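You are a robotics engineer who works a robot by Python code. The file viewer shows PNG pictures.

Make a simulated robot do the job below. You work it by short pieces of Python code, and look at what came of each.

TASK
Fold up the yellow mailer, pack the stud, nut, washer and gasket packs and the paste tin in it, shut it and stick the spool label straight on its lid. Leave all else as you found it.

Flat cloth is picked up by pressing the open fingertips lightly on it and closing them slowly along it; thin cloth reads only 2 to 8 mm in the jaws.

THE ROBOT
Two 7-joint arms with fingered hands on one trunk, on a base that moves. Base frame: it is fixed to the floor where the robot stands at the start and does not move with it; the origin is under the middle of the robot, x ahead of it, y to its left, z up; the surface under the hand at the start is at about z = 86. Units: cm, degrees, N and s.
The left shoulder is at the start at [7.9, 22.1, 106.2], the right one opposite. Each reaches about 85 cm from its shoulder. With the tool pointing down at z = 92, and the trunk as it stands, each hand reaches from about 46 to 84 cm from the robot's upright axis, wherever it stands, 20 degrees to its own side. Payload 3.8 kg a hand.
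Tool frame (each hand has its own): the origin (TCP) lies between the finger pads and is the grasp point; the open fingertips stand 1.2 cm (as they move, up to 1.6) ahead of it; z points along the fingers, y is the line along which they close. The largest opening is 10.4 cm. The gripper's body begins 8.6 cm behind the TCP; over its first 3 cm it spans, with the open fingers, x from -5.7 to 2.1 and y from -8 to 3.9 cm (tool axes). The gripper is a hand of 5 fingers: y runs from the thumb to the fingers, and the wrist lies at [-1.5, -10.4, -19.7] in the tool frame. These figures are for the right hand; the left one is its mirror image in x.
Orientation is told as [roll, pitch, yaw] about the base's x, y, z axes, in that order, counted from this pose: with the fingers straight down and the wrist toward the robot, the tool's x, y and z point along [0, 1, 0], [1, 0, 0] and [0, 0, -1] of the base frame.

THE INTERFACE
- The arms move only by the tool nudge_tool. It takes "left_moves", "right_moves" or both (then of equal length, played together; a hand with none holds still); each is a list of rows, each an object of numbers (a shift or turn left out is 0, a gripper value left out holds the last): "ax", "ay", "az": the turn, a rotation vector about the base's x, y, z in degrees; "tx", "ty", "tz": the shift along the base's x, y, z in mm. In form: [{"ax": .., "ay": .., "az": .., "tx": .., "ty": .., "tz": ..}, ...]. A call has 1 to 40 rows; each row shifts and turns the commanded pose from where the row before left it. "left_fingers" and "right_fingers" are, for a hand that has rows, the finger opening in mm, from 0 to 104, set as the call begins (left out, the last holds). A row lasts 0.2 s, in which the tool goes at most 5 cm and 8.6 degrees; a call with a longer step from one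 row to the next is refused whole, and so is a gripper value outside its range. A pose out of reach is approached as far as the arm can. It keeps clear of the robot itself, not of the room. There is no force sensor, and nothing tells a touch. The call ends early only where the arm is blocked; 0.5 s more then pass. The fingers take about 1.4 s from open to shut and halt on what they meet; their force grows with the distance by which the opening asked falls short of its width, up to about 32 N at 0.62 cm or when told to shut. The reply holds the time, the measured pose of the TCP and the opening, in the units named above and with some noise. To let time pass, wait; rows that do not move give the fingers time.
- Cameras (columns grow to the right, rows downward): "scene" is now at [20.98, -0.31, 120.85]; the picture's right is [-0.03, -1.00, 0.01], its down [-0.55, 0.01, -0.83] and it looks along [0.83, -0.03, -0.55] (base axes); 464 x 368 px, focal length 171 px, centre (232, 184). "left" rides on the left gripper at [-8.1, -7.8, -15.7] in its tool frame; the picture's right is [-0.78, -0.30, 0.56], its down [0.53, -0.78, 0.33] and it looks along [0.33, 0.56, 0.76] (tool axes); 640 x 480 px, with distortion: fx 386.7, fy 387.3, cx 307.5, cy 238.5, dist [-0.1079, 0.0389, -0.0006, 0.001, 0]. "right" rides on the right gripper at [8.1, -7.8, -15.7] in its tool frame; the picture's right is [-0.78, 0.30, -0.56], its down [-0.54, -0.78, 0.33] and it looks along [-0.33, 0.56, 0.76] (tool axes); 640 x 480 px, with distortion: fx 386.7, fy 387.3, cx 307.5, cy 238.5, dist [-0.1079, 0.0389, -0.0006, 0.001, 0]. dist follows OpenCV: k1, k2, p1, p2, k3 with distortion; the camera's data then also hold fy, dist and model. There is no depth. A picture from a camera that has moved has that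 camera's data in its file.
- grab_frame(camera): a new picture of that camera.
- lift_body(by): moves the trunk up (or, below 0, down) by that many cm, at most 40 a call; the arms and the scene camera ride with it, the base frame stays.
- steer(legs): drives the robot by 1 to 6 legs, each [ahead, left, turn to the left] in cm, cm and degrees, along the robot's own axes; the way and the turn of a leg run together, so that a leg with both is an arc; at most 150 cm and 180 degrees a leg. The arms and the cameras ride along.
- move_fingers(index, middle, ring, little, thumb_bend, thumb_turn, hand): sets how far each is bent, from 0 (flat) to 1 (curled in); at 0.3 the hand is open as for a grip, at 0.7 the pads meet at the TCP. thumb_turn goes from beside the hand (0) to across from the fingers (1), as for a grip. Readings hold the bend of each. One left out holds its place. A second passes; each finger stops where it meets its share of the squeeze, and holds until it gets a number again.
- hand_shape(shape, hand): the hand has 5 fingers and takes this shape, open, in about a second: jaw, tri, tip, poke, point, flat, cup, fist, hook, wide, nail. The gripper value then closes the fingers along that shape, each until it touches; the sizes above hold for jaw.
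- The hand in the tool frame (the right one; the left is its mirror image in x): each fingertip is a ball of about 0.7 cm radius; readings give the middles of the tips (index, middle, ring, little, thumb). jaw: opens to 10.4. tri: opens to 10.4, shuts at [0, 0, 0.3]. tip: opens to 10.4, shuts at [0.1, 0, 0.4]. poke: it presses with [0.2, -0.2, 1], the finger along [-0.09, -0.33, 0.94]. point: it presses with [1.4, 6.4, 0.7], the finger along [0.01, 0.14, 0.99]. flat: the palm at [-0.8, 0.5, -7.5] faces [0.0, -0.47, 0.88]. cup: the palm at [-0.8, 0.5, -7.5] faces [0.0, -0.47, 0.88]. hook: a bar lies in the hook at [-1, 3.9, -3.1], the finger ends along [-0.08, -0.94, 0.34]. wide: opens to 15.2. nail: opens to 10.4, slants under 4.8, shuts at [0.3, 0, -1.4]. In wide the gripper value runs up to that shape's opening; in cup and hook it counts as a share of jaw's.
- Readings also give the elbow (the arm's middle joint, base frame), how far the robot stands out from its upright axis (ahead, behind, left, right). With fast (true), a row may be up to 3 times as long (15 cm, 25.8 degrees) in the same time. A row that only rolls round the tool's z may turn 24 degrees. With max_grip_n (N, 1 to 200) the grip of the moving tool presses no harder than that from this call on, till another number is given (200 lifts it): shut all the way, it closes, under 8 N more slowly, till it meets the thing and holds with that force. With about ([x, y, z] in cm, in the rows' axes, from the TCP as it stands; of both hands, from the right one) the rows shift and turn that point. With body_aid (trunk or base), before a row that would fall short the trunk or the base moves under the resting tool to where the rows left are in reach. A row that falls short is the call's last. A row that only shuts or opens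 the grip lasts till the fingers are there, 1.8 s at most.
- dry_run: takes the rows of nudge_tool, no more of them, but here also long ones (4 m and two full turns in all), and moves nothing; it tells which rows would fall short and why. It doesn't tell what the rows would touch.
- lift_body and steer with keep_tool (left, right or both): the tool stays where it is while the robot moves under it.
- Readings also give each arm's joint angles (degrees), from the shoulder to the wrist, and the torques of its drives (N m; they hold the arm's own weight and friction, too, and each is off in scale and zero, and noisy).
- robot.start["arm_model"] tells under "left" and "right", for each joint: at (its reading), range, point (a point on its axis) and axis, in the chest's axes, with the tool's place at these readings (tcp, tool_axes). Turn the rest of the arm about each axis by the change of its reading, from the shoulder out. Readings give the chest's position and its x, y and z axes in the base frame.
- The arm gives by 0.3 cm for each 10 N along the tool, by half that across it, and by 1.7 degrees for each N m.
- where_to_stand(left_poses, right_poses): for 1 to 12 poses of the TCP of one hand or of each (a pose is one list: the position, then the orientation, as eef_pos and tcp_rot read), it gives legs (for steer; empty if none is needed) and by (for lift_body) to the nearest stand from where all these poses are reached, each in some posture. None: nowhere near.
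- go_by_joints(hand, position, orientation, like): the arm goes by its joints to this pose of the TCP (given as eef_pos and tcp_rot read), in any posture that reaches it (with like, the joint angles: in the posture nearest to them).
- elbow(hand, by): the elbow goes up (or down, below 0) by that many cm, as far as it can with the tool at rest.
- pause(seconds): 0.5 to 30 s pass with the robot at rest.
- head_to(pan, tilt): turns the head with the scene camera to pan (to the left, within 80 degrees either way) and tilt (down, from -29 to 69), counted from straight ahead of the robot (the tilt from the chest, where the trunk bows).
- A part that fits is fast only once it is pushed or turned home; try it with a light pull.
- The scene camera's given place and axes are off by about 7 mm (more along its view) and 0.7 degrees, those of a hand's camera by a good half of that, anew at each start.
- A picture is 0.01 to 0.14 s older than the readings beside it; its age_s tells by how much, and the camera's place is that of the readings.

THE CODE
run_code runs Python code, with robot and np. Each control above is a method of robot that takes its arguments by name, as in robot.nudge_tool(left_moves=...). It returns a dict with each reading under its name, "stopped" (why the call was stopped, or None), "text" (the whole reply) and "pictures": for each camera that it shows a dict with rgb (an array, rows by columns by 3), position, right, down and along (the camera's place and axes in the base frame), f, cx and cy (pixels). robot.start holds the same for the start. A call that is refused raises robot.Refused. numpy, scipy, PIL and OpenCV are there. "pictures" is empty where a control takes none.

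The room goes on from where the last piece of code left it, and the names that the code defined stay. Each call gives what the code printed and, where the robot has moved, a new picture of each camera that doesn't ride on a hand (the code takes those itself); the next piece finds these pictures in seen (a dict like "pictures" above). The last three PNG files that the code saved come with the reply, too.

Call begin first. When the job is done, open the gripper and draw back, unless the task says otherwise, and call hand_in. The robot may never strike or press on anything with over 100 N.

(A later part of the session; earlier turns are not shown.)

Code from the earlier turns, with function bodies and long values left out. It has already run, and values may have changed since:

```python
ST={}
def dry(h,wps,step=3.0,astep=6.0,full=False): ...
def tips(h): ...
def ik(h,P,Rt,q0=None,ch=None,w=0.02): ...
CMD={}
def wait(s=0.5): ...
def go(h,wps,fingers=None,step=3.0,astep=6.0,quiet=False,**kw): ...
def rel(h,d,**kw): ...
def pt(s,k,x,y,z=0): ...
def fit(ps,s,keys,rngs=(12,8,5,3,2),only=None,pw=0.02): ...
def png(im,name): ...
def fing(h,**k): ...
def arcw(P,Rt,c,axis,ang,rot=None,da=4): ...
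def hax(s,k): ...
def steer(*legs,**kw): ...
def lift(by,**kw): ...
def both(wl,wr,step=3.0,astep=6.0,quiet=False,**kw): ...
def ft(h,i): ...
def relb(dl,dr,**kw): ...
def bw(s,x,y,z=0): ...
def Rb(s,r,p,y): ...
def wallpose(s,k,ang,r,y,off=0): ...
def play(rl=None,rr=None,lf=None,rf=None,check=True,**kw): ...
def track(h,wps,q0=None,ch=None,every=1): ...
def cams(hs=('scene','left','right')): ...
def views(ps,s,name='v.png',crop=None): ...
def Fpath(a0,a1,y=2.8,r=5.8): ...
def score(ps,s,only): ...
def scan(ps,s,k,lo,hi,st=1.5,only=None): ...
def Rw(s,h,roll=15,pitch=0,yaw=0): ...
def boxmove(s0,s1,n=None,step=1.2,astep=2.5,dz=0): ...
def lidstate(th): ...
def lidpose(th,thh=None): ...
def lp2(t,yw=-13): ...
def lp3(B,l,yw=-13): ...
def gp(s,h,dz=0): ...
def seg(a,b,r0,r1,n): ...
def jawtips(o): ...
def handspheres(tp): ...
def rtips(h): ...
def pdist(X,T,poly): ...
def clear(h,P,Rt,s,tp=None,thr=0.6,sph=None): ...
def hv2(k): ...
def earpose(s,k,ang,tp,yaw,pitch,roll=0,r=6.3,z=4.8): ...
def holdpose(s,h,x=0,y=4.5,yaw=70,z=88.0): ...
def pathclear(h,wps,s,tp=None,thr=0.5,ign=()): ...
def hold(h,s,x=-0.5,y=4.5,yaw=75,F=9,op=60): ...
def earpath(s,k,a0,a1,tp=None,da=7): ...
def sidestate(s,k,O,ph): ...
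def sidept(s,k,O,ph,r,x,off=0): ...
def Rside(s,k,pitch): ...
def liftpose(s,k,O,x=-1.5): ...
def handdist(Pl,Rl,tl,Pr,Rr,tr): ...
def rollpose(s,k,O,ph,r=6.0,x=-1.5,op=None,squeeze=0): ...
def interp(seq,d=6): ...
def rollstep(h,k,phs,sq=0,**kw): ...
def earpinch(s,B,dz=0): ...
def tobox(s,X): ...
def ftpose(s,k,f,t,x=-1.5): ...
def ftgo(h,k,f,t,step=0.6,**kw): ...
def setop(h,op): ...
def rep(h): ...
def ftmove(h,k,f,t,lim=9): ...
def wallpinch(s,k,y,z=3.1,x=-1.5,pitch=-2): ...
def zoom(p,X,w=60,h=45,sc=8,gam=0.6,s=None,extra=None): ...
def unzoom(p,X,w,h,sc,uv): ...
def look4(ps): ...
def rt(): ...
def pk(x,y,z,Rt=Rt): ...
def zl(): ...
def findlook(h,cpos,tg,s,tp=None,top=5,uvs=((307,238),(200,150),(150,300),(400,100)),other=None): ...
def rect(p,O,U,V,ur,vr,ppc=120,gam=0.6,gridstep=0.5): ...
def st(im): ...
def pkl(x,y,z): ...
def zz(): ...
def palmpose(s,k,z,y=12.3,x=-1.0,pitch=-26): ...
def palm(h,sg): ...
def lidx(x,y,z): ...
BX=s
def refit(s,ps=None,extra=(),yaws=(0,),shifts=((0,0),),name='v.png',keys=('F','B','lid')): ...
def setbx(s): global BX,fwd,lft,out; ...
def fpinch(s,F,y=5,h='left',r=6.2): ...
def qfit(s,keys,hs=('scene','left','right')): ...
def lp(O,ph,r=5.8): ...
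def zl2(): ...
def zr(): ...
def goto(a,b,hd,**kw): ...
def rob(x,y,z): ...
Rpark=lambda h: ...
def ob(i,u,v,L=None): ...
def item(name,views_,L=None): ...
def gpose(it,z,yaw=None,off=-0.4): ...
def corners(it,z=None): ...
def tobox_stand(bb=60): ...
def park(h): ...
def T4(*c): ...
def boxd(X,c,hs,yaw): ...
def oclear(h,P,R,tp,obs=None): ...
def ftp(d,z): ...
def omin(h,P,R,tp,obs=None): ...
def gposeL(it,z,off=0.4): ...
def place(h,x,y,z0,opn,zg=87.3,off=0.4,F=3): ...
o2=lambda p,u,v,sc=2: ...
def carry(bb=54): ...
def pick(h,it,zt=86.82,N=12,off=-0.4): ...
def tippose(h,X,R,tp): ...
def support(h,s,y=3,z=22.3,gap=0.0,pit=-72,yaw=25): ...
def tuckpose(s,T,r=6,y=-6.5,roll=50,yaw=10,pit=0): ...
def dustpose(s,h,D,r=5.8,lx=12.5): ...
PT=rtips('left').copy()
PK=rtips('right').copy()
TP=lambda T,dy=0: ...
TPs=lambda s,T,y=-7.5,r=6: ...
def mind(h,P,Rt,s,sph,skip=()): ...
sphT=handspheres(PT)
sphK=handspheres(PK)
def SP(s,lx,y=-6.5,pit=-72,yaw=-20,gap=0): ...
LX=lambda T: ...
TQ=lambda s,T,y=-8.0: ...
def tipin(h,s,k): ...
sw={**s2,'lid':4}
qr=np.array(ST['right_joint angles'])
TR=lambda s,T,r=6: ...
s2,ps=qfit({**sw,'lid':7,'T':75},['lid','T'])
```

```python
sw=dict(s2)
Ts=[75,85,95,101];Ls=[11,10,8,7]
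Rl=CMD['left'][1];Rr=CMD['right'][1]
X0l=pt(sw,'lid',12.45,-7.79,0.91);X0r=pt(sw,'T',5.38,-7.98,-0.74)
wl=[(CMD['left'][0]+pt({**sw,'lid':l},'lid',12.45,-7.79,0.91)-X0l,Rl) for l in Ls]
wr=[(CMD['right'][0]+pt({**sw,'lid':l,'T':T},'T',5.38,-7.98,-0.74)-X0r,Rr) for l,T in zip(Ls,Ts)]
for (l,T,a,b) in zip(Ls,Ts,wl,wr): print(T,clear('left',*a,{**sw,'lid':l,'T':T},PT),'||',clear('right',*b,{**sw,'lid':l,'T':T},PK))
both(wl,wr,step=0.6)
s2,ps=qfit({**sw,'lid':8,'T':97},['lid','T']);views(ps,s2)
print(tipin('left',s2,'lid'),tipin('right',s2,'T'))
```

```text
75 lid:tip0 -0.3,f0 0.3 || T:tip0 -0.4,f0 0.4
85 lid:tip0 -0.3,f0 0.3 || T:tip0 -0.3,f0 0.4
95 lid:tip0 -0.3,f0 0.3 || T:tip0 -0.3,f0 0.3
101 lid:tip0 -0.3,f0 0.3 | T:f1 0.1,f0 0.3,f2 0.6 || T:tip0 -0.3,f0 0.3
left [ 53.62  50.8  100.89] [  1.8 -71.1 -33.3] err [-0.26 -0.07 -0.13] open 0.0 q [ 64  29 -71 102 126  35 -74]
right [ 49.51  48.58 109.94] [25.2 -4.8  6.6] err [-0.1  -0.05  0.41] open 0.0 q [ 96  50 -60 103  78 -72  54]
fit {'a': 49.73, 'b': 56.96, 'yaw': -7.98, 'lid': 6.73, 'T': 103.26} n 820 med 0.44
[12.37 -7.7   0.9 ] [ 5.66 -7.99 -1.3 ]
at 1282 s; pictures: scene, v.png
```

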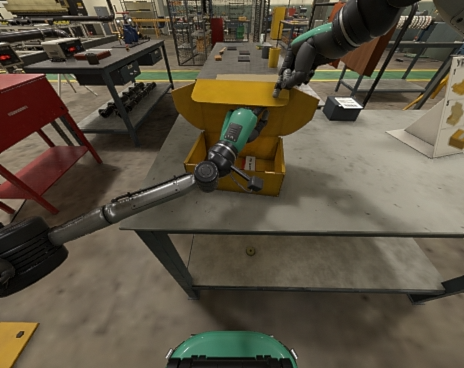

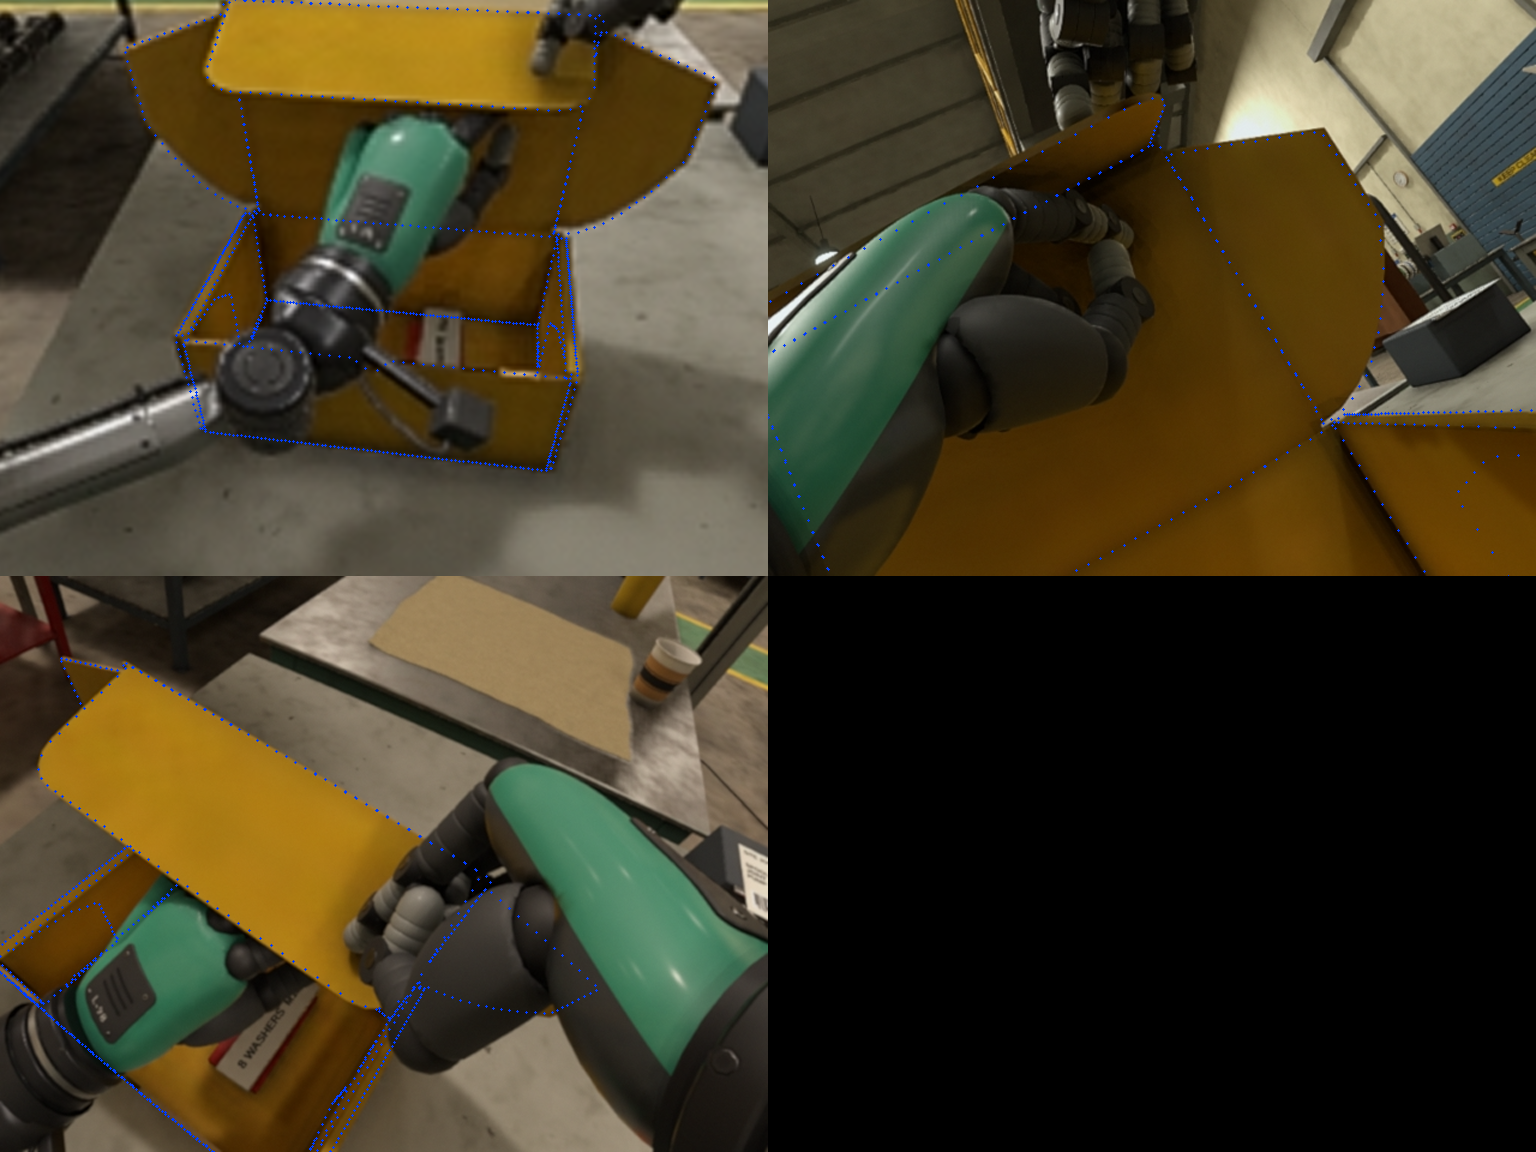

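```python
sw=dict(s2)
X0r=tips('right')[0].copy();P0=CMD['right'][0].copy()
wr=[(P0+pt({**sw,'T':T},'T',5.66,-7.99,-1.3)-X0r,Rr) for T in(90,75,60,45)]
go('right',wr,step=1.2)
go('right',(CMD['right'][0]+[-2,-6,2],Rr))
rel('left',(-3,1,0))
wait(1)
s2,ps=qfit({**sw,'lid':8,'T':65},['lid','T','DL','DR']);views(ps,s2);setbx(s2)
```

```text
right [ 51.57  48.33 114.73] [25.2 -4.6  6.6] err [-0.14 -0.   -0.04] open 0.0 q [102  44 -58  92  80 -77  49]
right [ 49.67  42.06 116.83] [25.2 -4.8  6.5] err [-0.04 -0.27  0.06] open 0.0 q [104  52 -55  94  87 -80  44]
left [ 50.7   51.88 100.81] [  1.  -70.7 -32.4] err [-0.18  0.01 -0.21] open 9.61 q [ 63  33 -71 110 129  38 -78]
fit {'a': 49.65, 'b': 56.91, 'yaw': -7.73, 'lid': 6.13, 'T': 67.94, 'DL': -5.73, 'DR': -3.16} n 668 med 0.48
at 1287 s; pictures: scene, v.png
```

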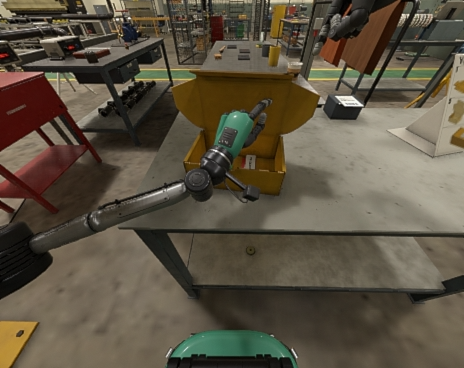

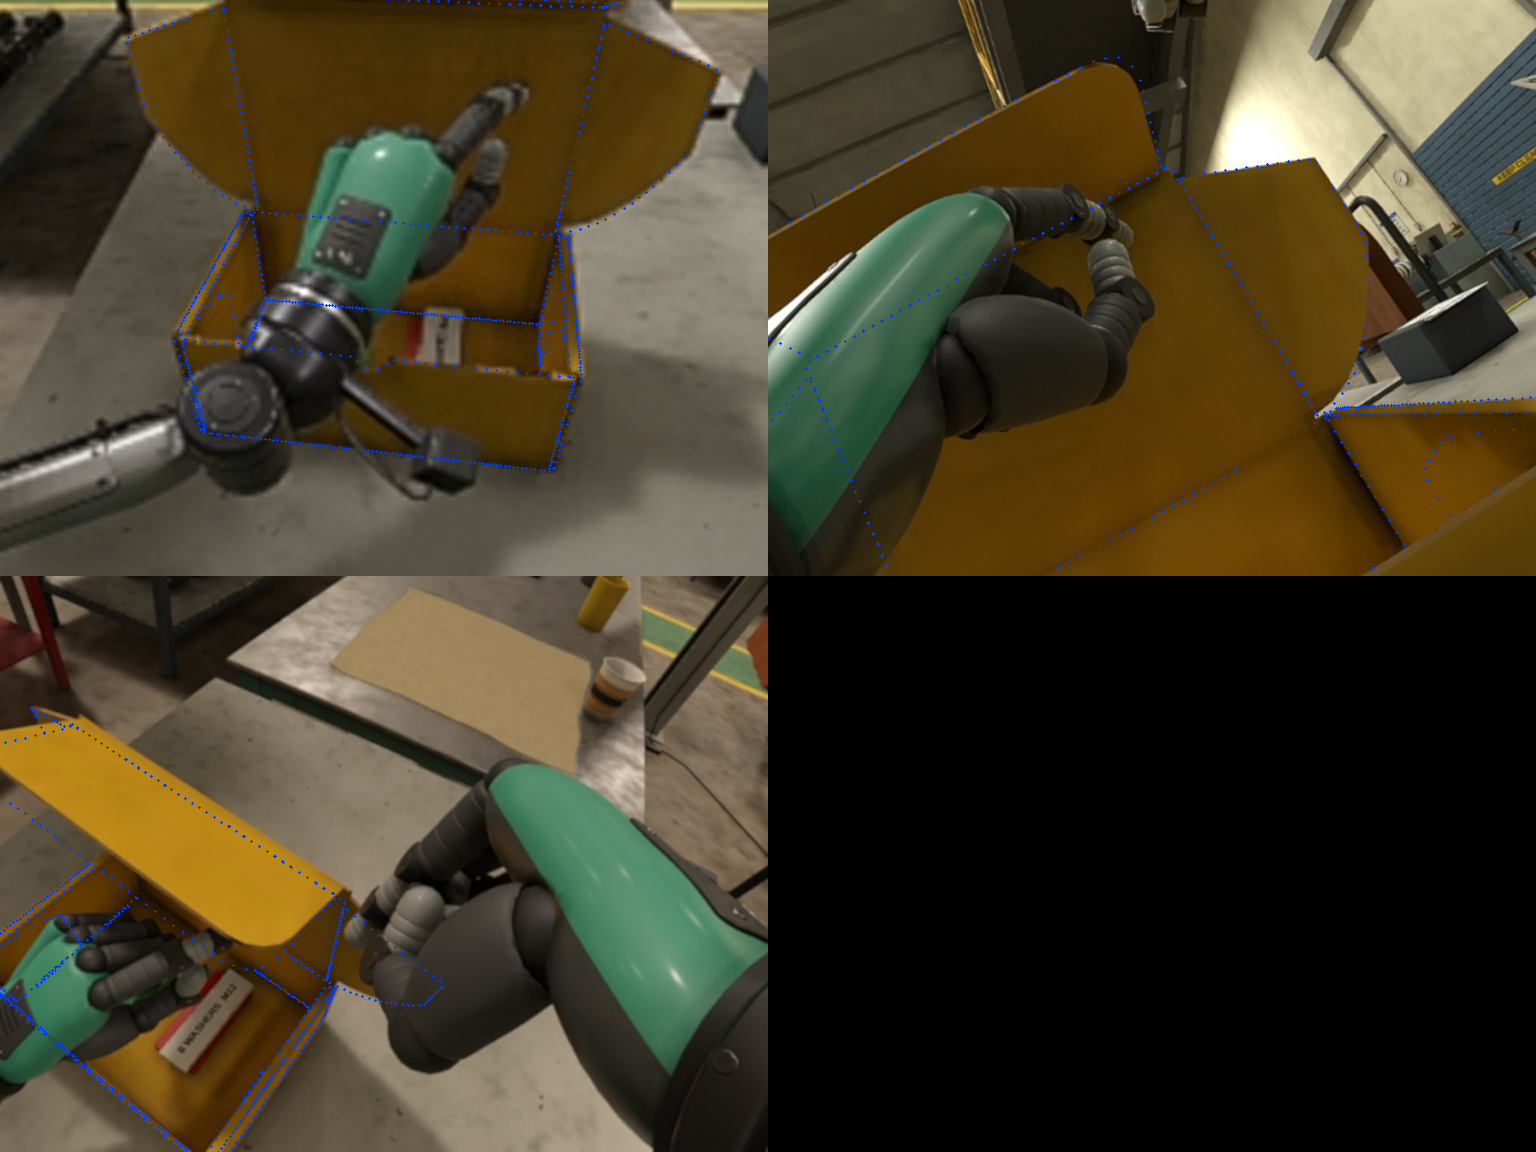

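```python
for l,T in((3,58),(4,62),(2,55)):
    s3=fit(ps,{**s2,'lid':l,'T':T,'DL':0,'DR':0},['a','b','yaw','lid','T','DL','DR'],rngs=(12,8,5,3,2))
views(ps,s3)
```

```text
fit {'a': 49.69, 'b': 56.91, 'yaw': -7.95, 'lid': 3.1, 'T': 66.99, 'DL': -3.72, 'DR': 0.77} n 824 med 0.48
fit {'a': 49.7, 'b': 56.91, 'yaw': -7.96, 'lid': 3.15, 'T': 66.92, 'DL': -3.68, 'DR': 0.73} n 817 med 0.48
fit {'a': 49.69, 'b': 56.91, 'yaw': -7.95, 'lid': 3.11, 'T': 67.01, 'DL': -3.8, 'DR': 0.9} n 825 med 0.49
at 1287 s; pictures: v.png
```

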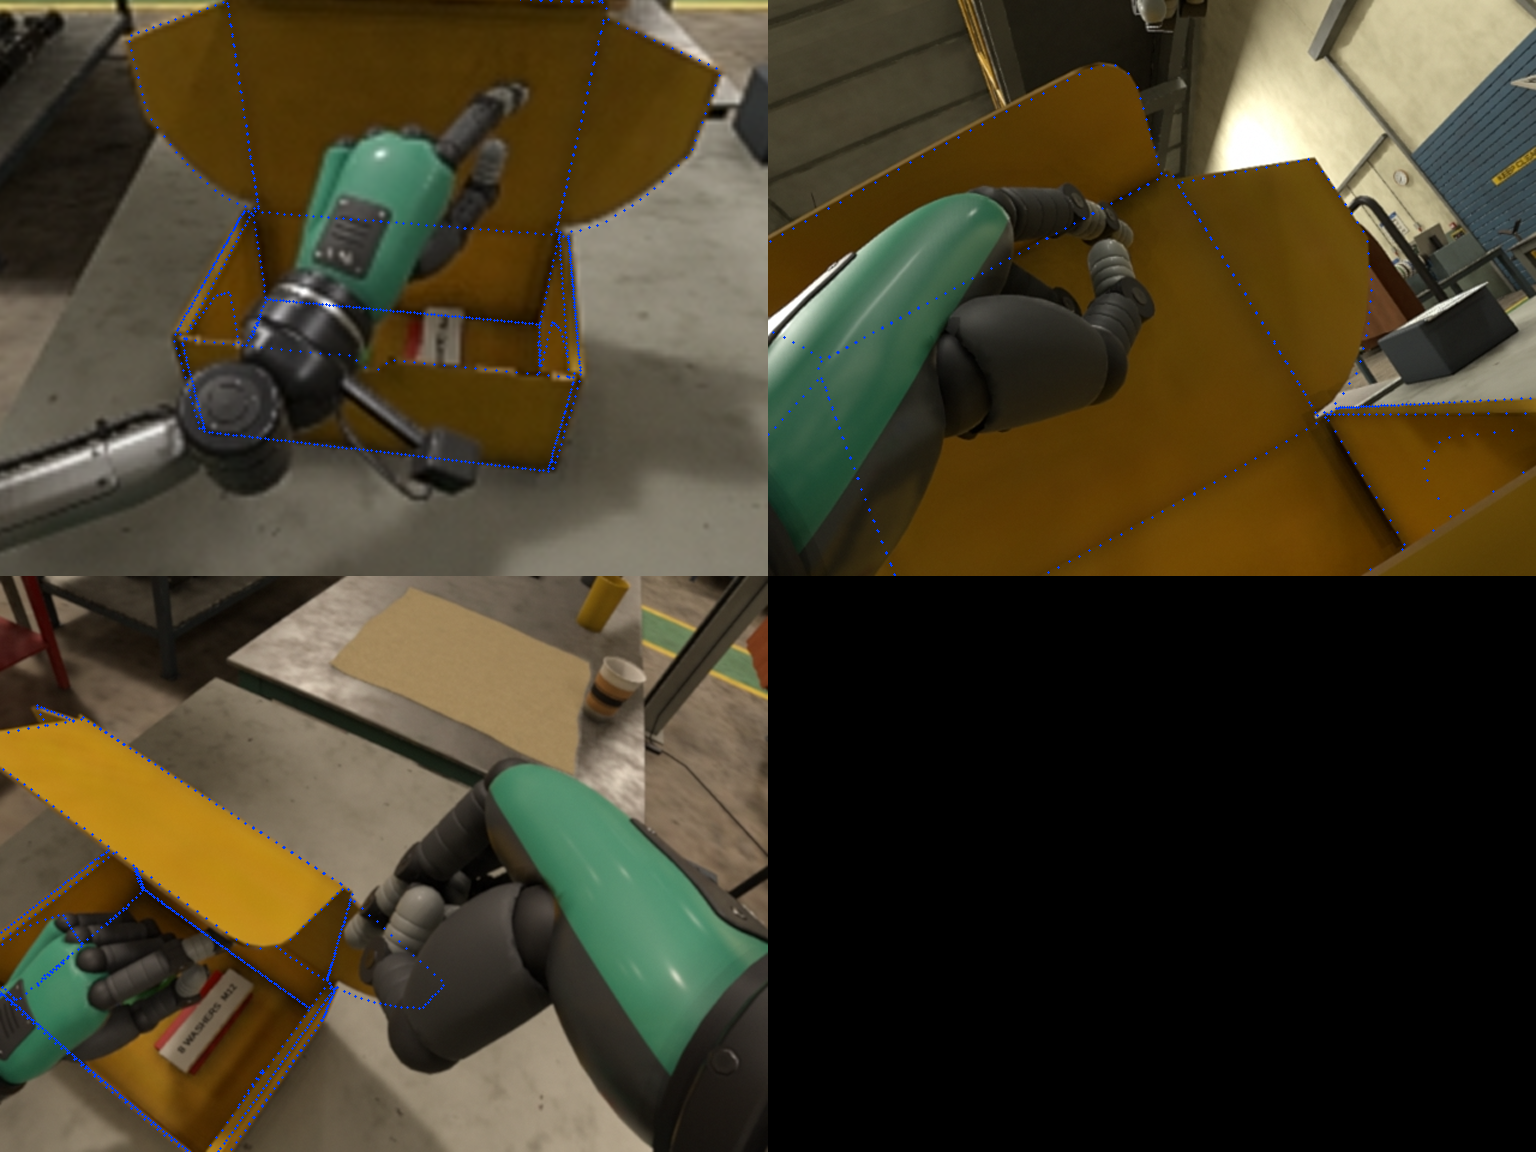

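```python
setbx(s3);sw={**BX,'DL':0,'DR':0,'lid':3}
print(rtips('right').round(1)[0],rtips('left').round(1)[0])
Pl,Rl=SP(sw,12.3,y=-9.3,pit=-70,yaw=-15)
q,e=ik('left',Pl,Rl);print(Pl.round(1),q.round(),e)
qr=np.array(ST['right_joint angles'])
for D in(-15,0,20,40,60,80,100):
    s={**sw,'DR':D};P,Rt=dustpose(s,'right',D,r=6.3,lx=11.5);qr,e=ik('right',P,Rt,qr)
    print(D,P.round(1),qr.round(),round(e,2),clear('right',P,Rt,{**s,'DR':max(D,0)},PK,thr=0.7),'||',clear('left',Pl,Rl,s,PT,thr=0.7))
```

```text
[0.2 0.1 0.3] [ 1.4  6.4 -0. ]
[ 53.8  48.8 101.2] [ 56.  18. -63. 101. 131.  41. -93.] 0.001335888116787785
-15 [ 57.4  37.6 106.1] [ 57.  44. -19.  79. 105. -58.  31.] 0.0  || lid:tip0 0.0
0 [ 55.7  37.4 106. ] [ 51.  38.  -7.  83.  96. -64.  34.] 0.0 DR:tip0 -0.0,f0 0.5 || lid:tip0 0.0
20 [ 53.5  37.8 105.9] [ 43.  40.  -3.  95.  91. -59.  42.] 0.0 DR:tip0 -0.0,f0 0.7 || lid:tip0 0.0
40 [ 51.6  38.9 105.8] [ 36.  43.  -2. 105.  85. -54.  51.] 0.0 DR:tip0 -0.0 || lid:tip0 0.0
60 [ 50.2  40.6 105.7] [ 32.  47.  -3. 113.  77. -48.  63.] 0.0 DR:tip0 -0.0 || lid:tip0 0.0
80 [ 49.4  42.7 105.6] [ 29.  43.  -3. 122.  57. -48.  80.] 0.0 DR:tip0 -0.0 || lid:tip0 0.0
100 [ 49.3  44.9 105.6] [ 29.  33.  -5. 128.  37. -56.  90.] 0.0 DR:tip0 -0.0 || lid:tip0 0.0
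at 1287 s; pictures: none, as the robot has not moved
```

```python
DP=lambda s,h,D,r=6.3,lx=11.5: dustpose(s,h,D,r=r,lx=lx)
P,Rt=DP(sw,'right',-18)
w=[(np.array([52,33,116.]),Rb(sw,40,0,10)),(np.array([56.5,30,108.]),Rt),(P,Rt)]
print(pathclear('right',w,sw,thr=0.6));print(dry('right',w))
go('right',w)
go('left',SP(sw,12.3,y=-9.3,pit=-70,yaw=-15,gap=1.0))
s2,ps=qfit(sw,['lid','T','DL','DR']);views(ps,s2)
print(tipin('left',s2,'lid'),tipin('right',s2,'DR'))
```

```text
True
every row is in reach
right [ 57.65  37.72 105.99] [75.1  0.1  0. ] err [-0.02  0.01 -0.1 ] open 0.0 q [ 68  55 -42  78 125 -47  25]
left [ 52.68  48.87 101.11] [  1.2 -70.  -24. ] err [-0.11 -0.06 -0.  ] open 9.61 q [ 64  22 -73 103 132  49 -87]
fit {'a': 49.68, 'b': 56.88, 'yaw': -8.05, 'lid': 3.6, 'T': 65.24, 'DL': -2.7, 'DR': -0.17} n 778 med 0.49
[12.5  -9.44  1.75] [ 5.65 11.44 -2.89]
at 1291 s; pictures: scene, v.png
```

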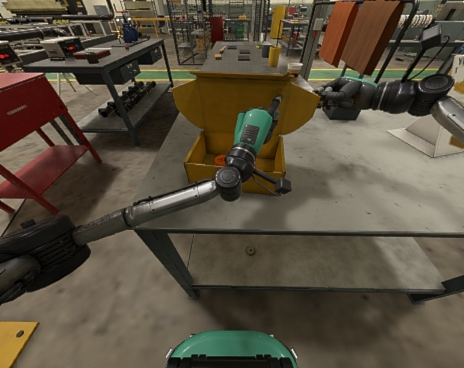

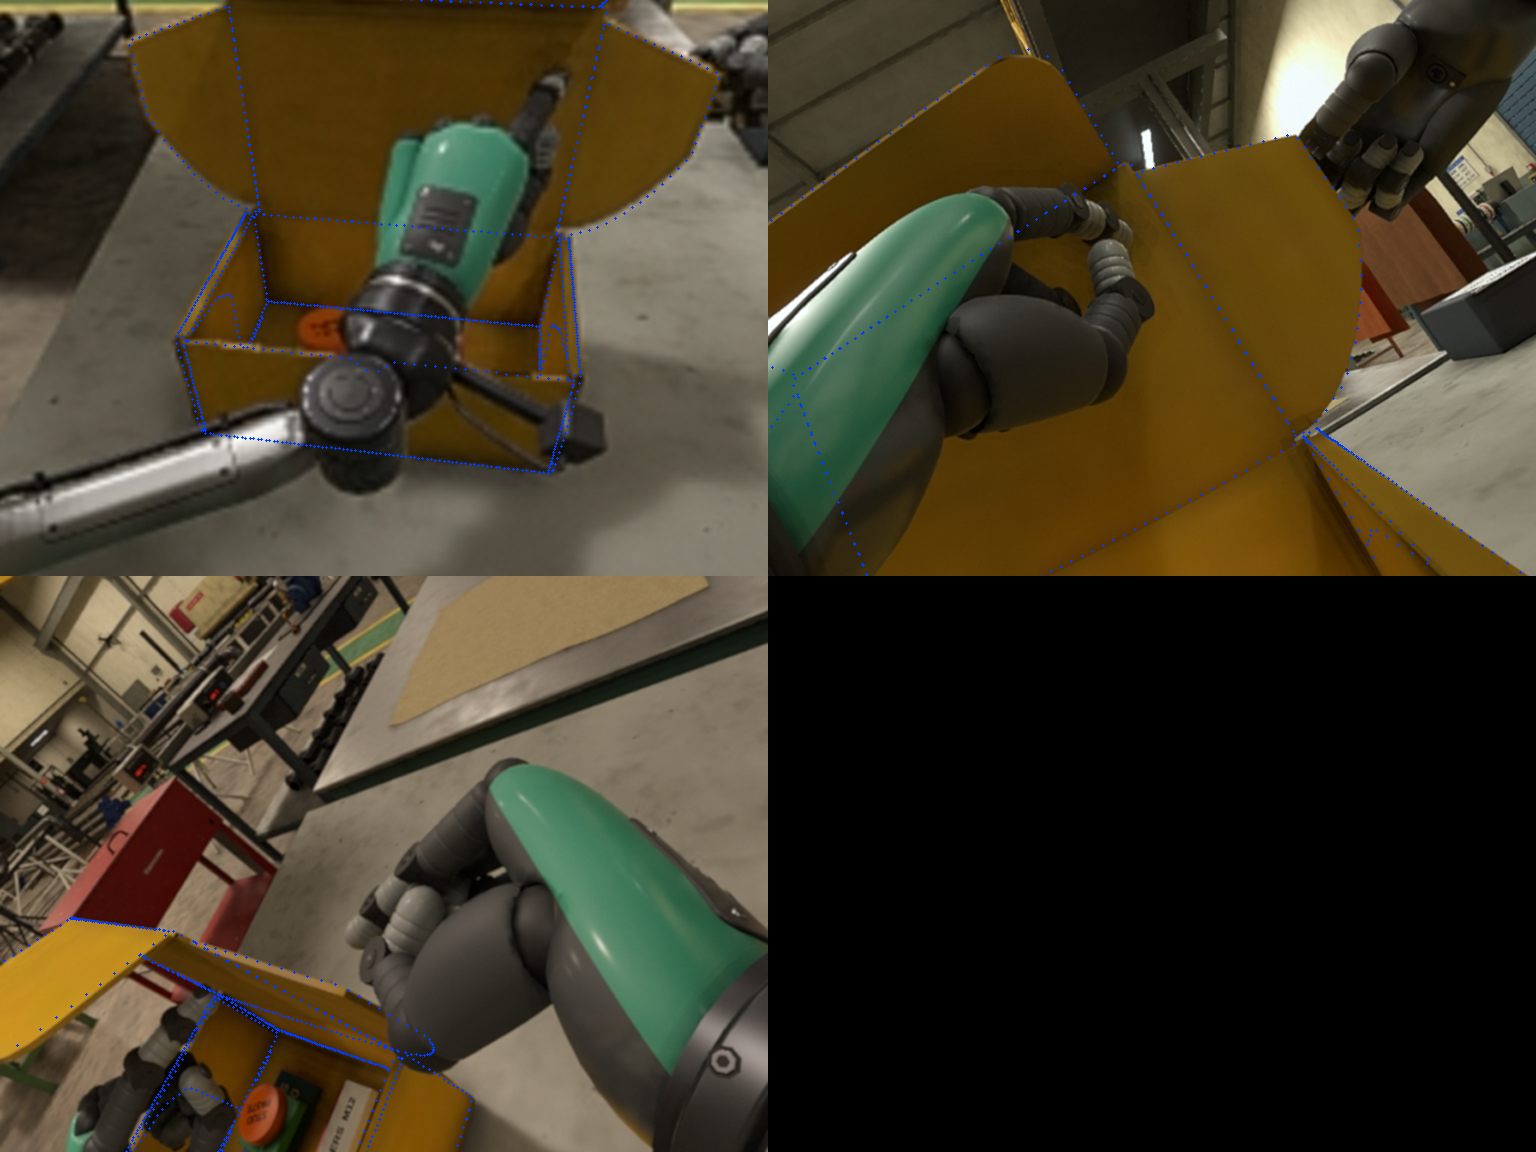

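```python
sw={**s2,'lid':3.0}
go('left',SP(sw,12.3,y=-9.6,pit=-70,yaw=-15,gap=0.0),step=1)
go('right',[DP(sw,'right',D,r=6.0) for D in range(-5,56,10)],step=0.8)
s2,ps=qfit({**sw,'DR':48},['lid','T','DR']);views(ps,s2)
print(tipin('left',s2,'lid'),tipin('right',s2,'DR'))
```

```text
left [ 53.62  48.3  101.07] [  1.  -70.1 -24. ] err [-0.09 -0.16 -0.1 ] open 9.61 q [ 65  21 -73 101 132  48 -86]
right [ 50.76  40.27 105.73] [ 75.1   0.  -11.8] err [0.08 0.01 0.02] open 0.0 q [ 63  76 -50 111 108 -19  56]
fit {'a': 49.63, 'b': 57.02, 'yaw': -9.53, 'lid': 1.66, 'T': 66.24, 'DR': 48.27} n 633 med 0.46
[12.27 -9.81  0.86] [ 5.68 11.15 -0.55]
at 1296 s; pictures: scene, v.png
```

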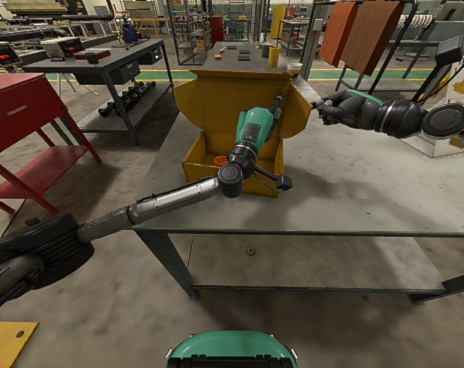

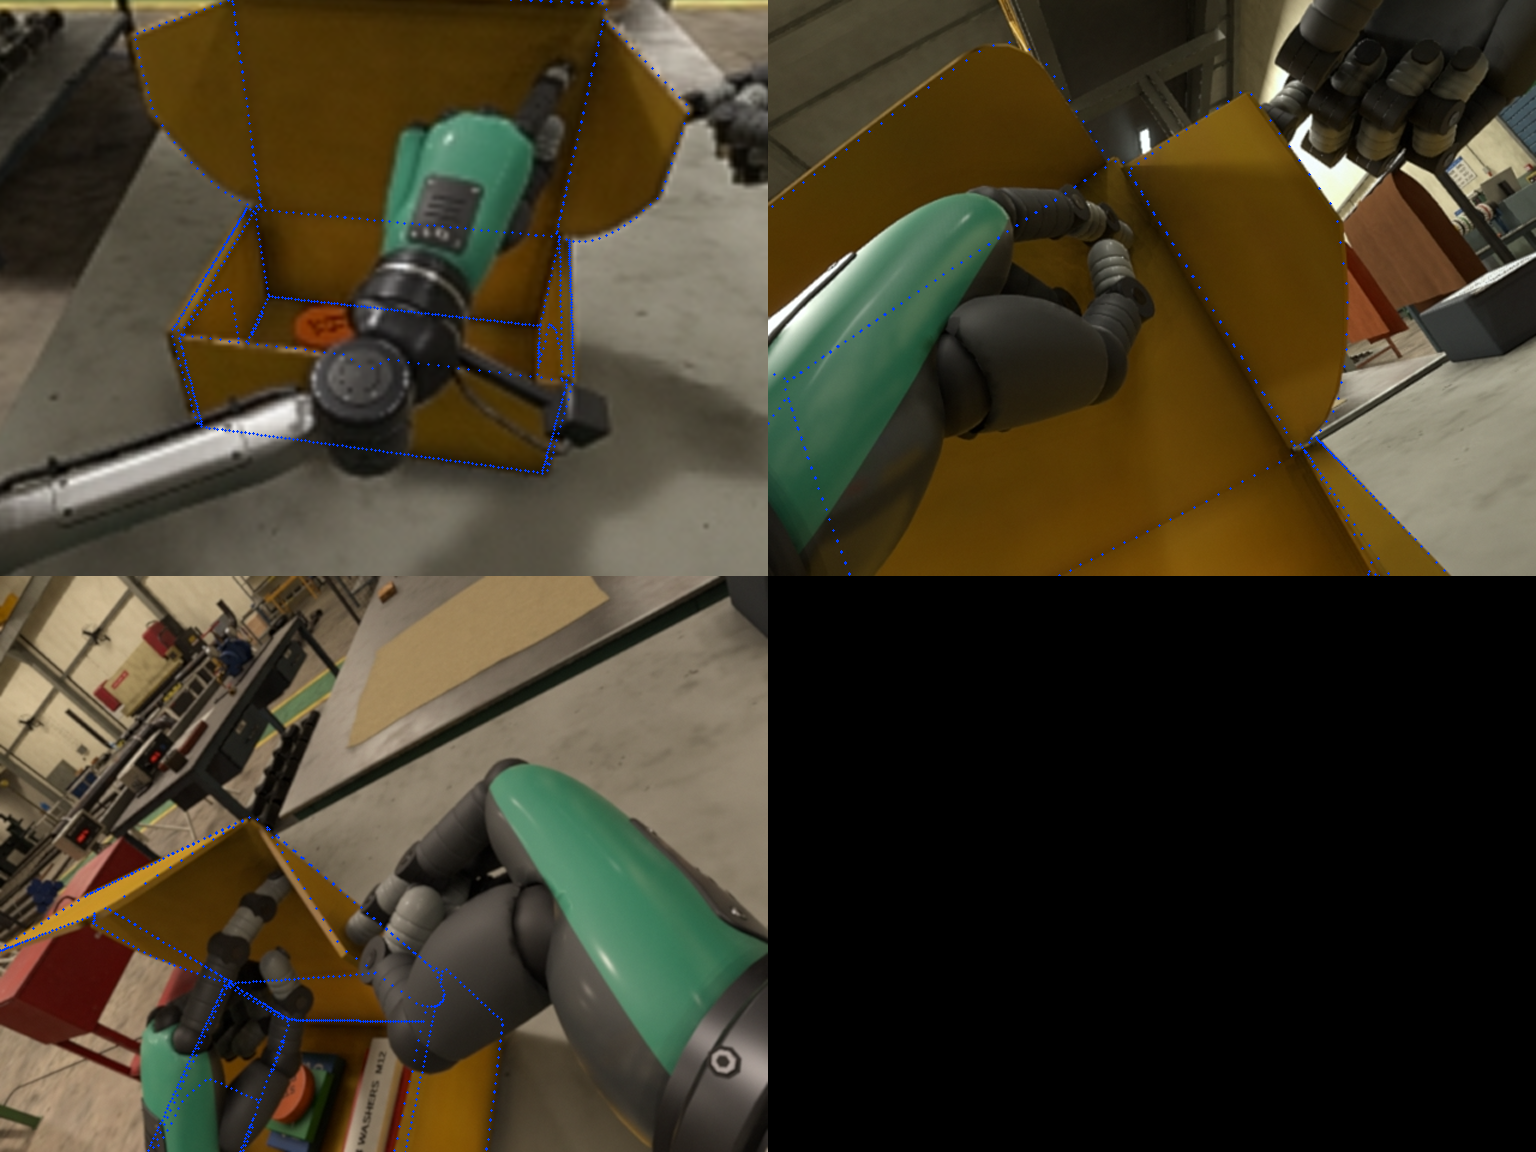

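```python
sw=dict(s2)
Ds=[60,70,80,90,100]
wr=[DP(sw,'right',D,r=5.9,lx=11.0-0.02*(D-50)) for D in Ds]
for D,w_ in zip(Ds,wr): print(D,clear('right',*w_,{**sw,'DR':D},PK),'||',clear('left',*CMD['left'],{**sw,'DR':D},PT),handdist(*CMD['left'],PT,*w_,PK))
go('right',wr,step=0.8)
s2,ps=qfit({**sw,'DR':92},['lid','T','DR']);views(ps,s2)
print(tipin('left',s2,'lid'),tipin('right',s2,'DR'))
```

```text
60 DR:tip0 -0.0 || lid:tip0 -0.0 tip4-tip0 4.8
70 DR:tip0 -0.0 || lid:tip0 -0.0 tip4-tip0 4.0
80 DR:tip0 -0.0 || lid:tip0 -0.0 tip4-tip0 3.2
90 DR:tip0 -0.0 || lid:tip0 -0.0 th-tip0 2.2
100 DR:tip0 -0.0 || lid:tip0 -0.0 th-tip0 1.2
right [ 49.7   44.8  104.37] [ 74.9  -0.2 -29.3] err [ 0.07 -0.08  0.08] open 0.0 q [ 55  71 -46 127  24 -35 137]
fit {'a': 49.67, 'b': 56.98, 'yaw': -8.59, 'lid': 2.88, 'T': 63.02, 'DR': 90.42} n 559 med 0.48
[12.26 -9.8   0.74] [ 5.89 10.08  0.03]
at 1298 s; pictures: scene, v.png
```

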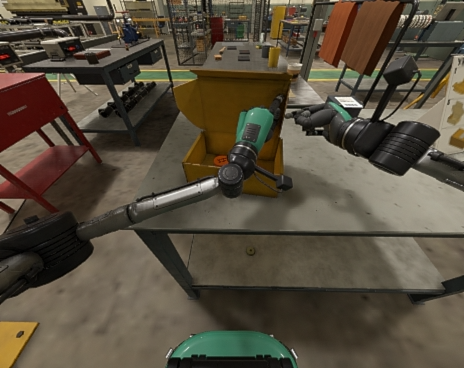

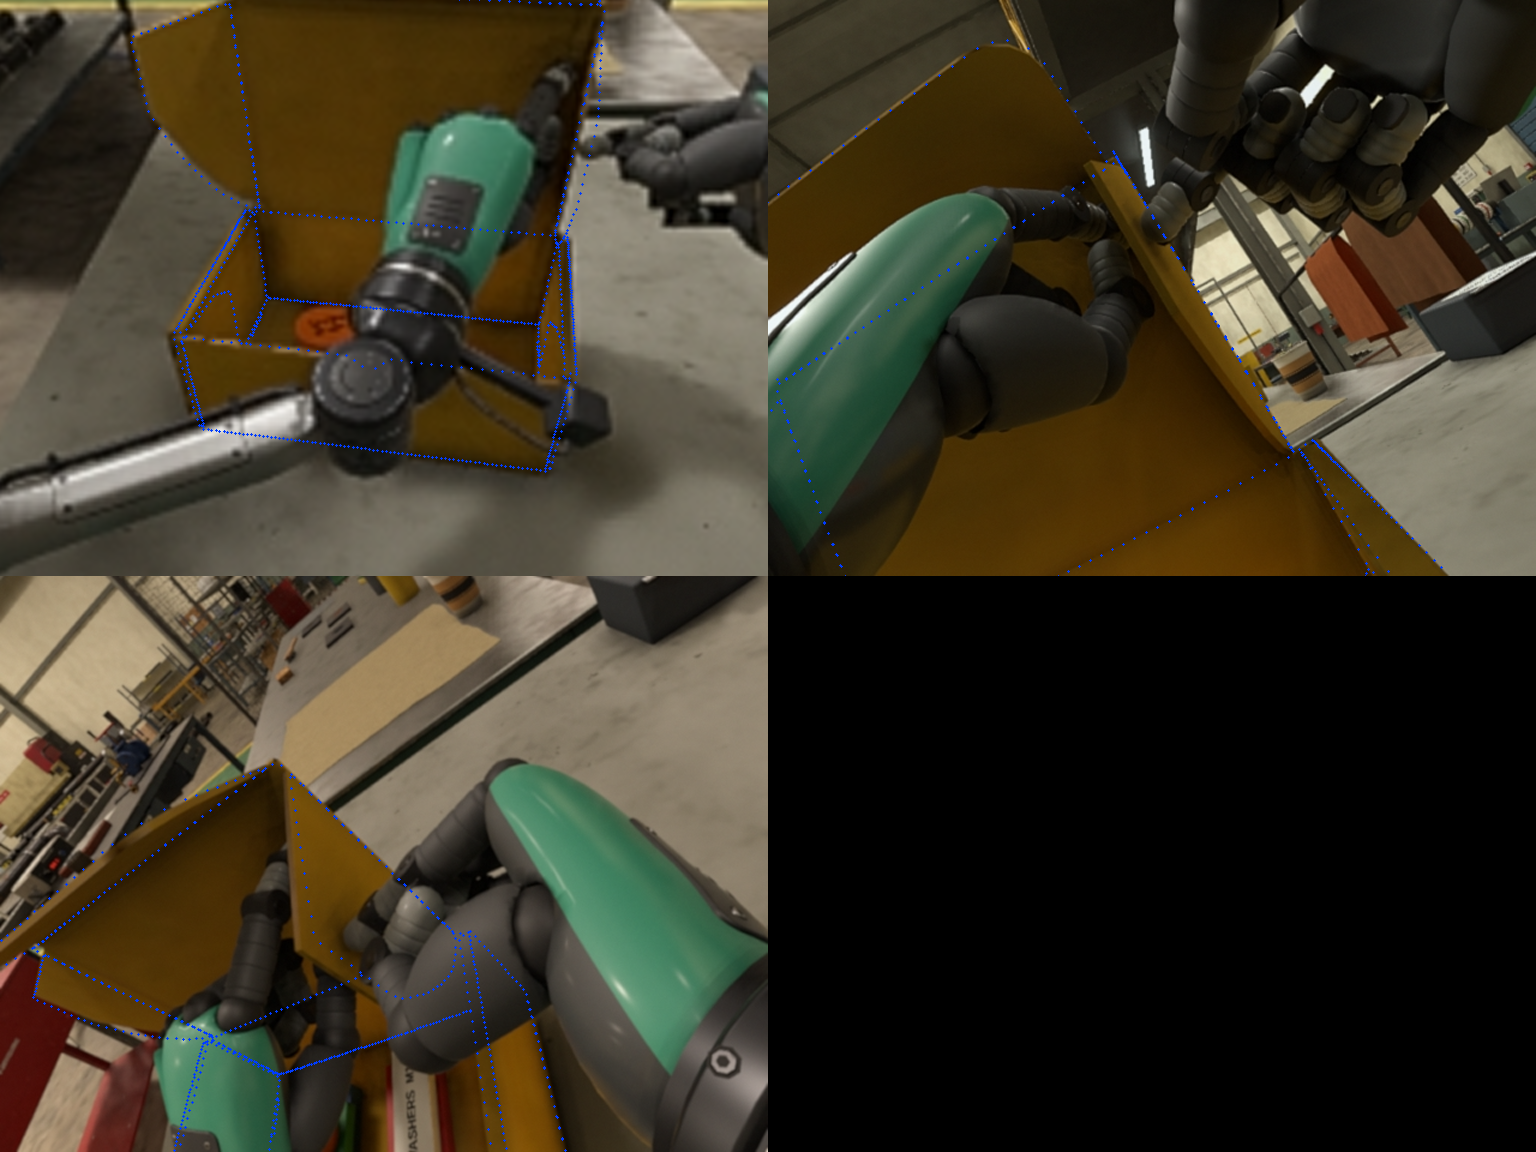

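```python
sw={**s2,'yaw':-9.3}
go('right',[DP(sw,'right',D,r=5.9,lx=10.2) for D in (85,70,55,40)],step=1.2)
go('right',(CMD['right'][0]+[-3,-3,0],CMD['right'][1]))
Rl=CMD['left'][1]
w=[(CMD['left'][0]+[-3,3,0.7],Rl),(np.array([46,60,104.]),Rl),(np.array([44,72,107.]),Rl)]
print(pathclear('left',w[1:],{**sw,'DR':65},thr=0.3,ign=('lid',)))
go('left',w)
ps=cams();
for D in(60,68): s2=fit(ps,{**sw,'DR':D,'T':66},['a','b','yaw','lid','T','DR','DL'])
views(ps,s2);setbx(s2)
```

```text
right [ 51.63  39.16 104.36] [75.   0.2 -9.8] err [ 0.09 -0.04 -0.13] open 0.0 q [ 69  76 -58 106 125 -20  38]
right [ 48.55  36.18 104.65] [74.9  0.1 -9.9] err [ 0.01 -0.02  0.16] open 0.0 q [ 61  84 -52 110 140 -20  26]
True
left [ 43.78  71.79 106.73] [  0.6 -69.7 -23.8] err [-0.22 -0.21 -0.27] open 0.0 q [ 56  78 -59 139 135  39 -66]
fit {'a': 49.89, 'b': 57.12, 'yaw': -9.3, 'lid': 2.29, 'T': 65.32, 'DR': 59.89, 'DL': -1.44} n 936 med 0.46
fit {'a': 49.89, 'b': 57.13, 'yaw': -9.3, 'lid': 2.3, 'T': 65.32, 'DR': 59.85, 'DL': -1.51} n 943 med 0.47
at 1304 s; pictures: scene, v.png
```

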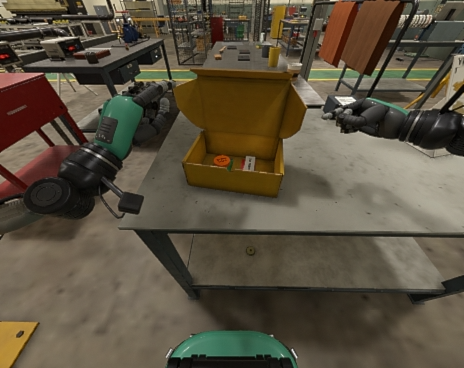

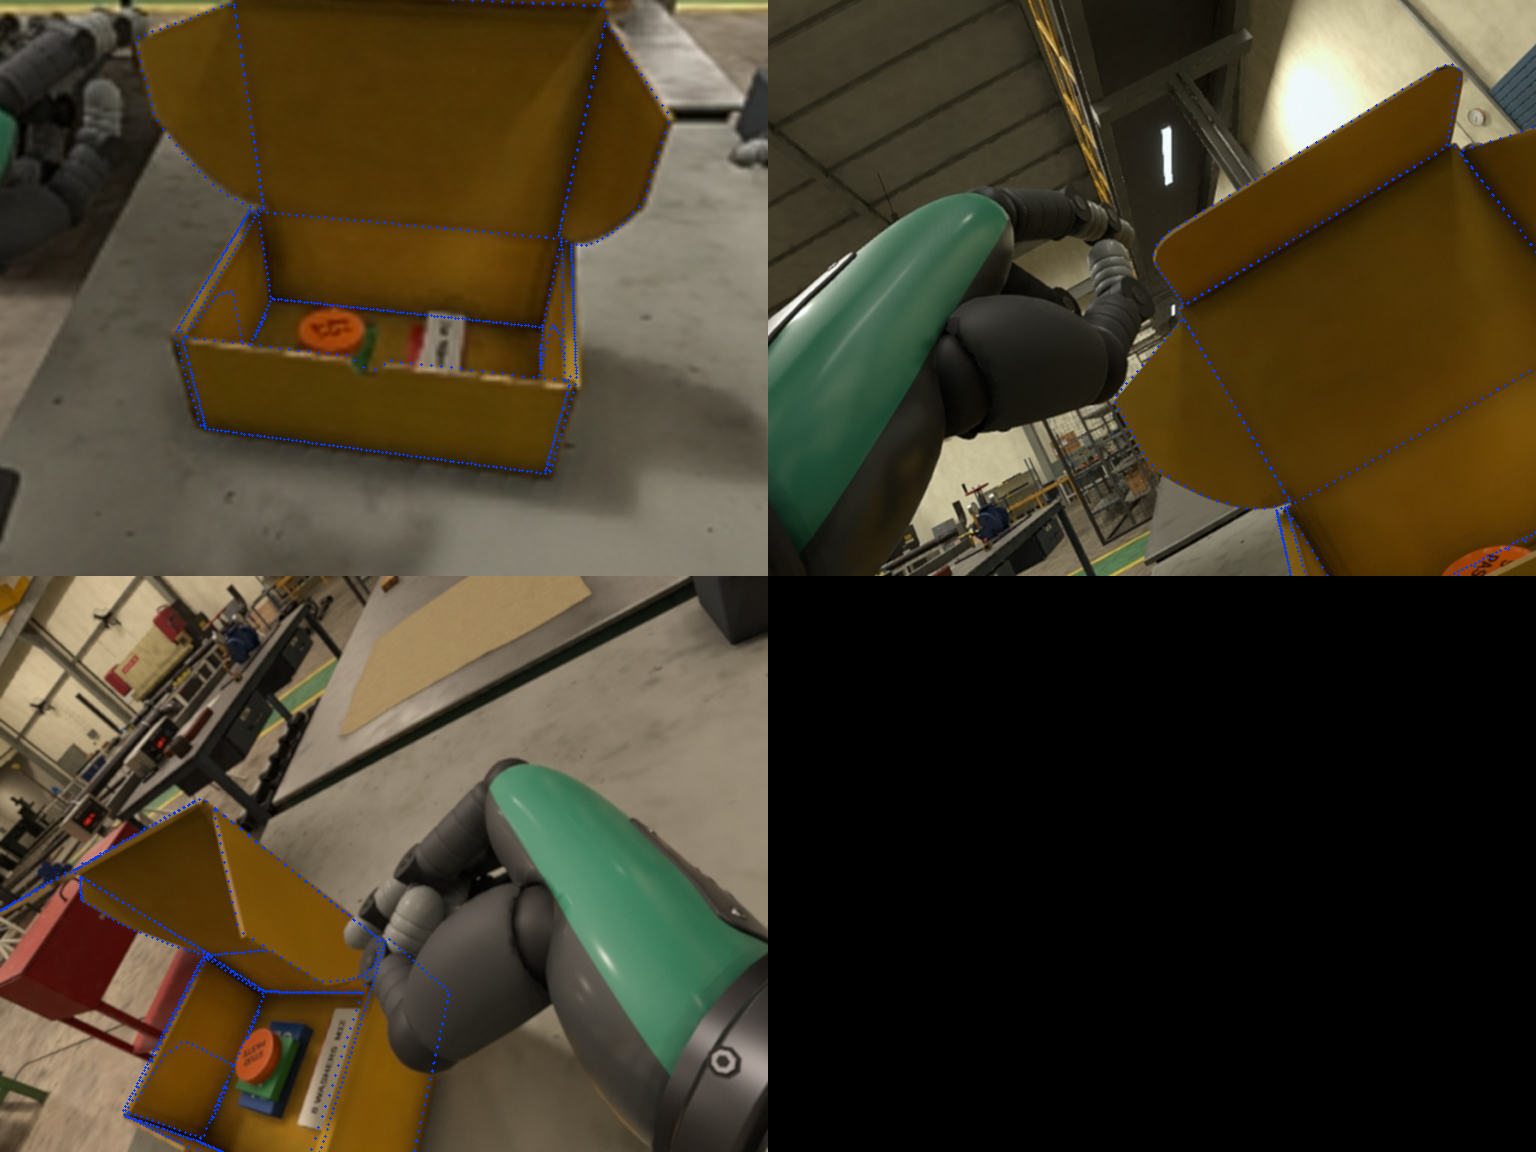

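```python
sw={**BX,'DL':0}
qr0=np.array(ST['right_joint angles'])
def SR(s,roll,yaw,pit=0,gap=0,tp=None,lx=11.8,y=9.6): return tippose('right',pt(s,'lid',lx,y,0.85+gap),Rb(s,roll,pit,yaw),PK if tp is None else tp)
for tp,sph,nm in((PK,sphK,'poke'),(PT,sphT,'point')):
  for roll in(75,60,45):
    for yaw in(-35,-50,-65):
        P,Rt=SR(sw,roll,yaw,tp=tp);q,e=ik('right',P,Rt,[50,30,-50,110,90,-40,90])
        o=mind('right',P,Rt,{**sw,'DL':100},sph,skip={('lid','tip0')});k=sorted(o,key=o.get)[:2]
        print(nm,roll,yaw,P.round(1),q.round(),round(e,2),[(x,round(o[x],1)) for x in k])
ql=np.array([60,60,-45,100,110,-30,-40.])
for D in(-18,0,30,60,100):
    s={**sw,'DL':D};P,Rt=DP(s,'left',D,r=6,lx=11);ql,e=ik('left',P,Rt,ql);print(D,P.round(1),ql.round(),round(e,2))
```

```text
poke 75 -35 [ 58.1  65.2 106.2] [ 58.   5. -43.  99. -13. -68. 123.] 0.0 [('lid', np.float64(-0.6)), ('DL', np.float64(1.2))]
poke 75 -50 [ 58.1  65.2 106.2] [ 60.  -2. -48.  93. -28. -82. 133.] 0.0 [('DL', np.float64(0.2)), ('lid', np.float64(0.3))]
poke 75 -65 [ 58.   65.3 106.2] [ 66. -10. -52.  81. -37. -94. 142.] 0.0 [('DL', np.float64(-0.9)), ('lid', np.float64(0.5))]
poke 60 -35 [ 58.1  65.1 106.3] [ 72.   9. -50.  95.   4. -82. 120.] 0.0 [('lid', np.float64(-0.6)), ('T', np.float64(-0.5))]
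poke 60 -50 [ 58.   65.2 106.3] [ 73.  -1. -52.  88. -10. -94. 127.] 0.0 [('T', np.float64(0.2)), ('lid', np.float64(0.2))]
poke 60 -65 [ 58.   65.3 106.3] [  77.  -10.  -54.   76.  -18. -104.  136.] 0.0 [('DL', np.float64(-0.2)), ('lid', np.float64(0.4))]
poke 45 -35 [ 58.1  65.1 106.4] [ 98.  13. -72.  85.  33. -86. 126.] 0.0 [('T', np.float64(-1.2)), ('lid', np.float64(-0.8))]
poke 45 -50 [ 58.   65.2 106.4] [104.   6. -80.  78.  35. -96. 139.] 0.0 [('T', np.float64(-1.2)), ('lid', np.float64(0.1))]
poke 45 -65 [ 57.9  65.3 106.4] [ 111.   -4.  -88.   64.   42. -102.  150.] 0.0 [('T', np.float64(-1.4)), ('DL', np.float64(-0.2))]
point 75 -35 [ 53.7  69.5 105.2] [ 56.   1. -49. 102. -19. -74. 128.] 0.0 [('DL', np.float64(-0.6)), ('lid', np.float64(0.4))]
point 75 -50 [ 54.9  70.6 105.2] [ 62.  -7. -55.  90. -31. -87. 138.] 0.0 [('DL', np.float64(-0.6)), ('lid', np.float64(0.6))]
point 75 -65 [ 56.4  71.3 105.2] [ 71. -17. -60.  70. -33. -98. 150.] 0.0 [('DL', np.float64(-0.9)), ('lid', np.float64(0.7))]
point 60 -35 [ 53.5  69.3 105.3] [ 70.   4. -54.  99.  -1. -89. 123.] 0.0 [('DL', np.float64(-0.2)), ('lid', np.float64(0.4))]
point 60 -50 [ 54.7  70.4 105.3] [ 75.  -6. -58.  86. -10. -99. 133.] 0.0 [('DL', np.float64(-0.5)), ('lid', np.float64(0.5))]
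point 60 -65 [ 56.1  71.2 105.3] [  86.  -15.  -65.   66.   -6. -106.  147.] 0.0 [('DL', np.float64(-0.9)), ('lid', np.float64(0.7))]
point 45 -35 [ 53.3  69.1 105.5] [100.  10. -77.  90.  35. -91. 134.] 0.0 [('DL', np.float64(-0.1)), ('T', np.float64(0.3))]
point 45 -50 [ 54.4  70.3 105.5] [107.  -1. -84.  76.  39. -98. 146.] 0.0 [('DL', np.float64(-0.5)), ('lid', np.float64(0.4))]
point 45 -65 [ 55.8  71.1 105.5] [ 110.  -16.  -88.   54.   42. -103.  152.] 0.0 [('DL', np.float64(-0.3)), ('lid', np.float64(0.5))]
-18 [ 63.2  72.8 105.6] [ 94.  15. -29.  11. 108. -80.  -4.] 0.55
0 [ 61.5  73.6 105.5] [ 84.  19. -18.  29.  99. -81.   4.] 0.0
30 [ 58.4  73.8 105.4] [ 66.  27. -17.  63.  99. -71.  22.] 0.0
60 [ 55.5  72.3 105.3] [ 55.  32. -15.  83.  93. -62.  35.] 0.0
100 [ 53.6  68.6 105.2] [ 46.  38. -20. 105.  69. -46.  66.] 0.0
at 1304 s; pictures: none, as the robot has not moved
```

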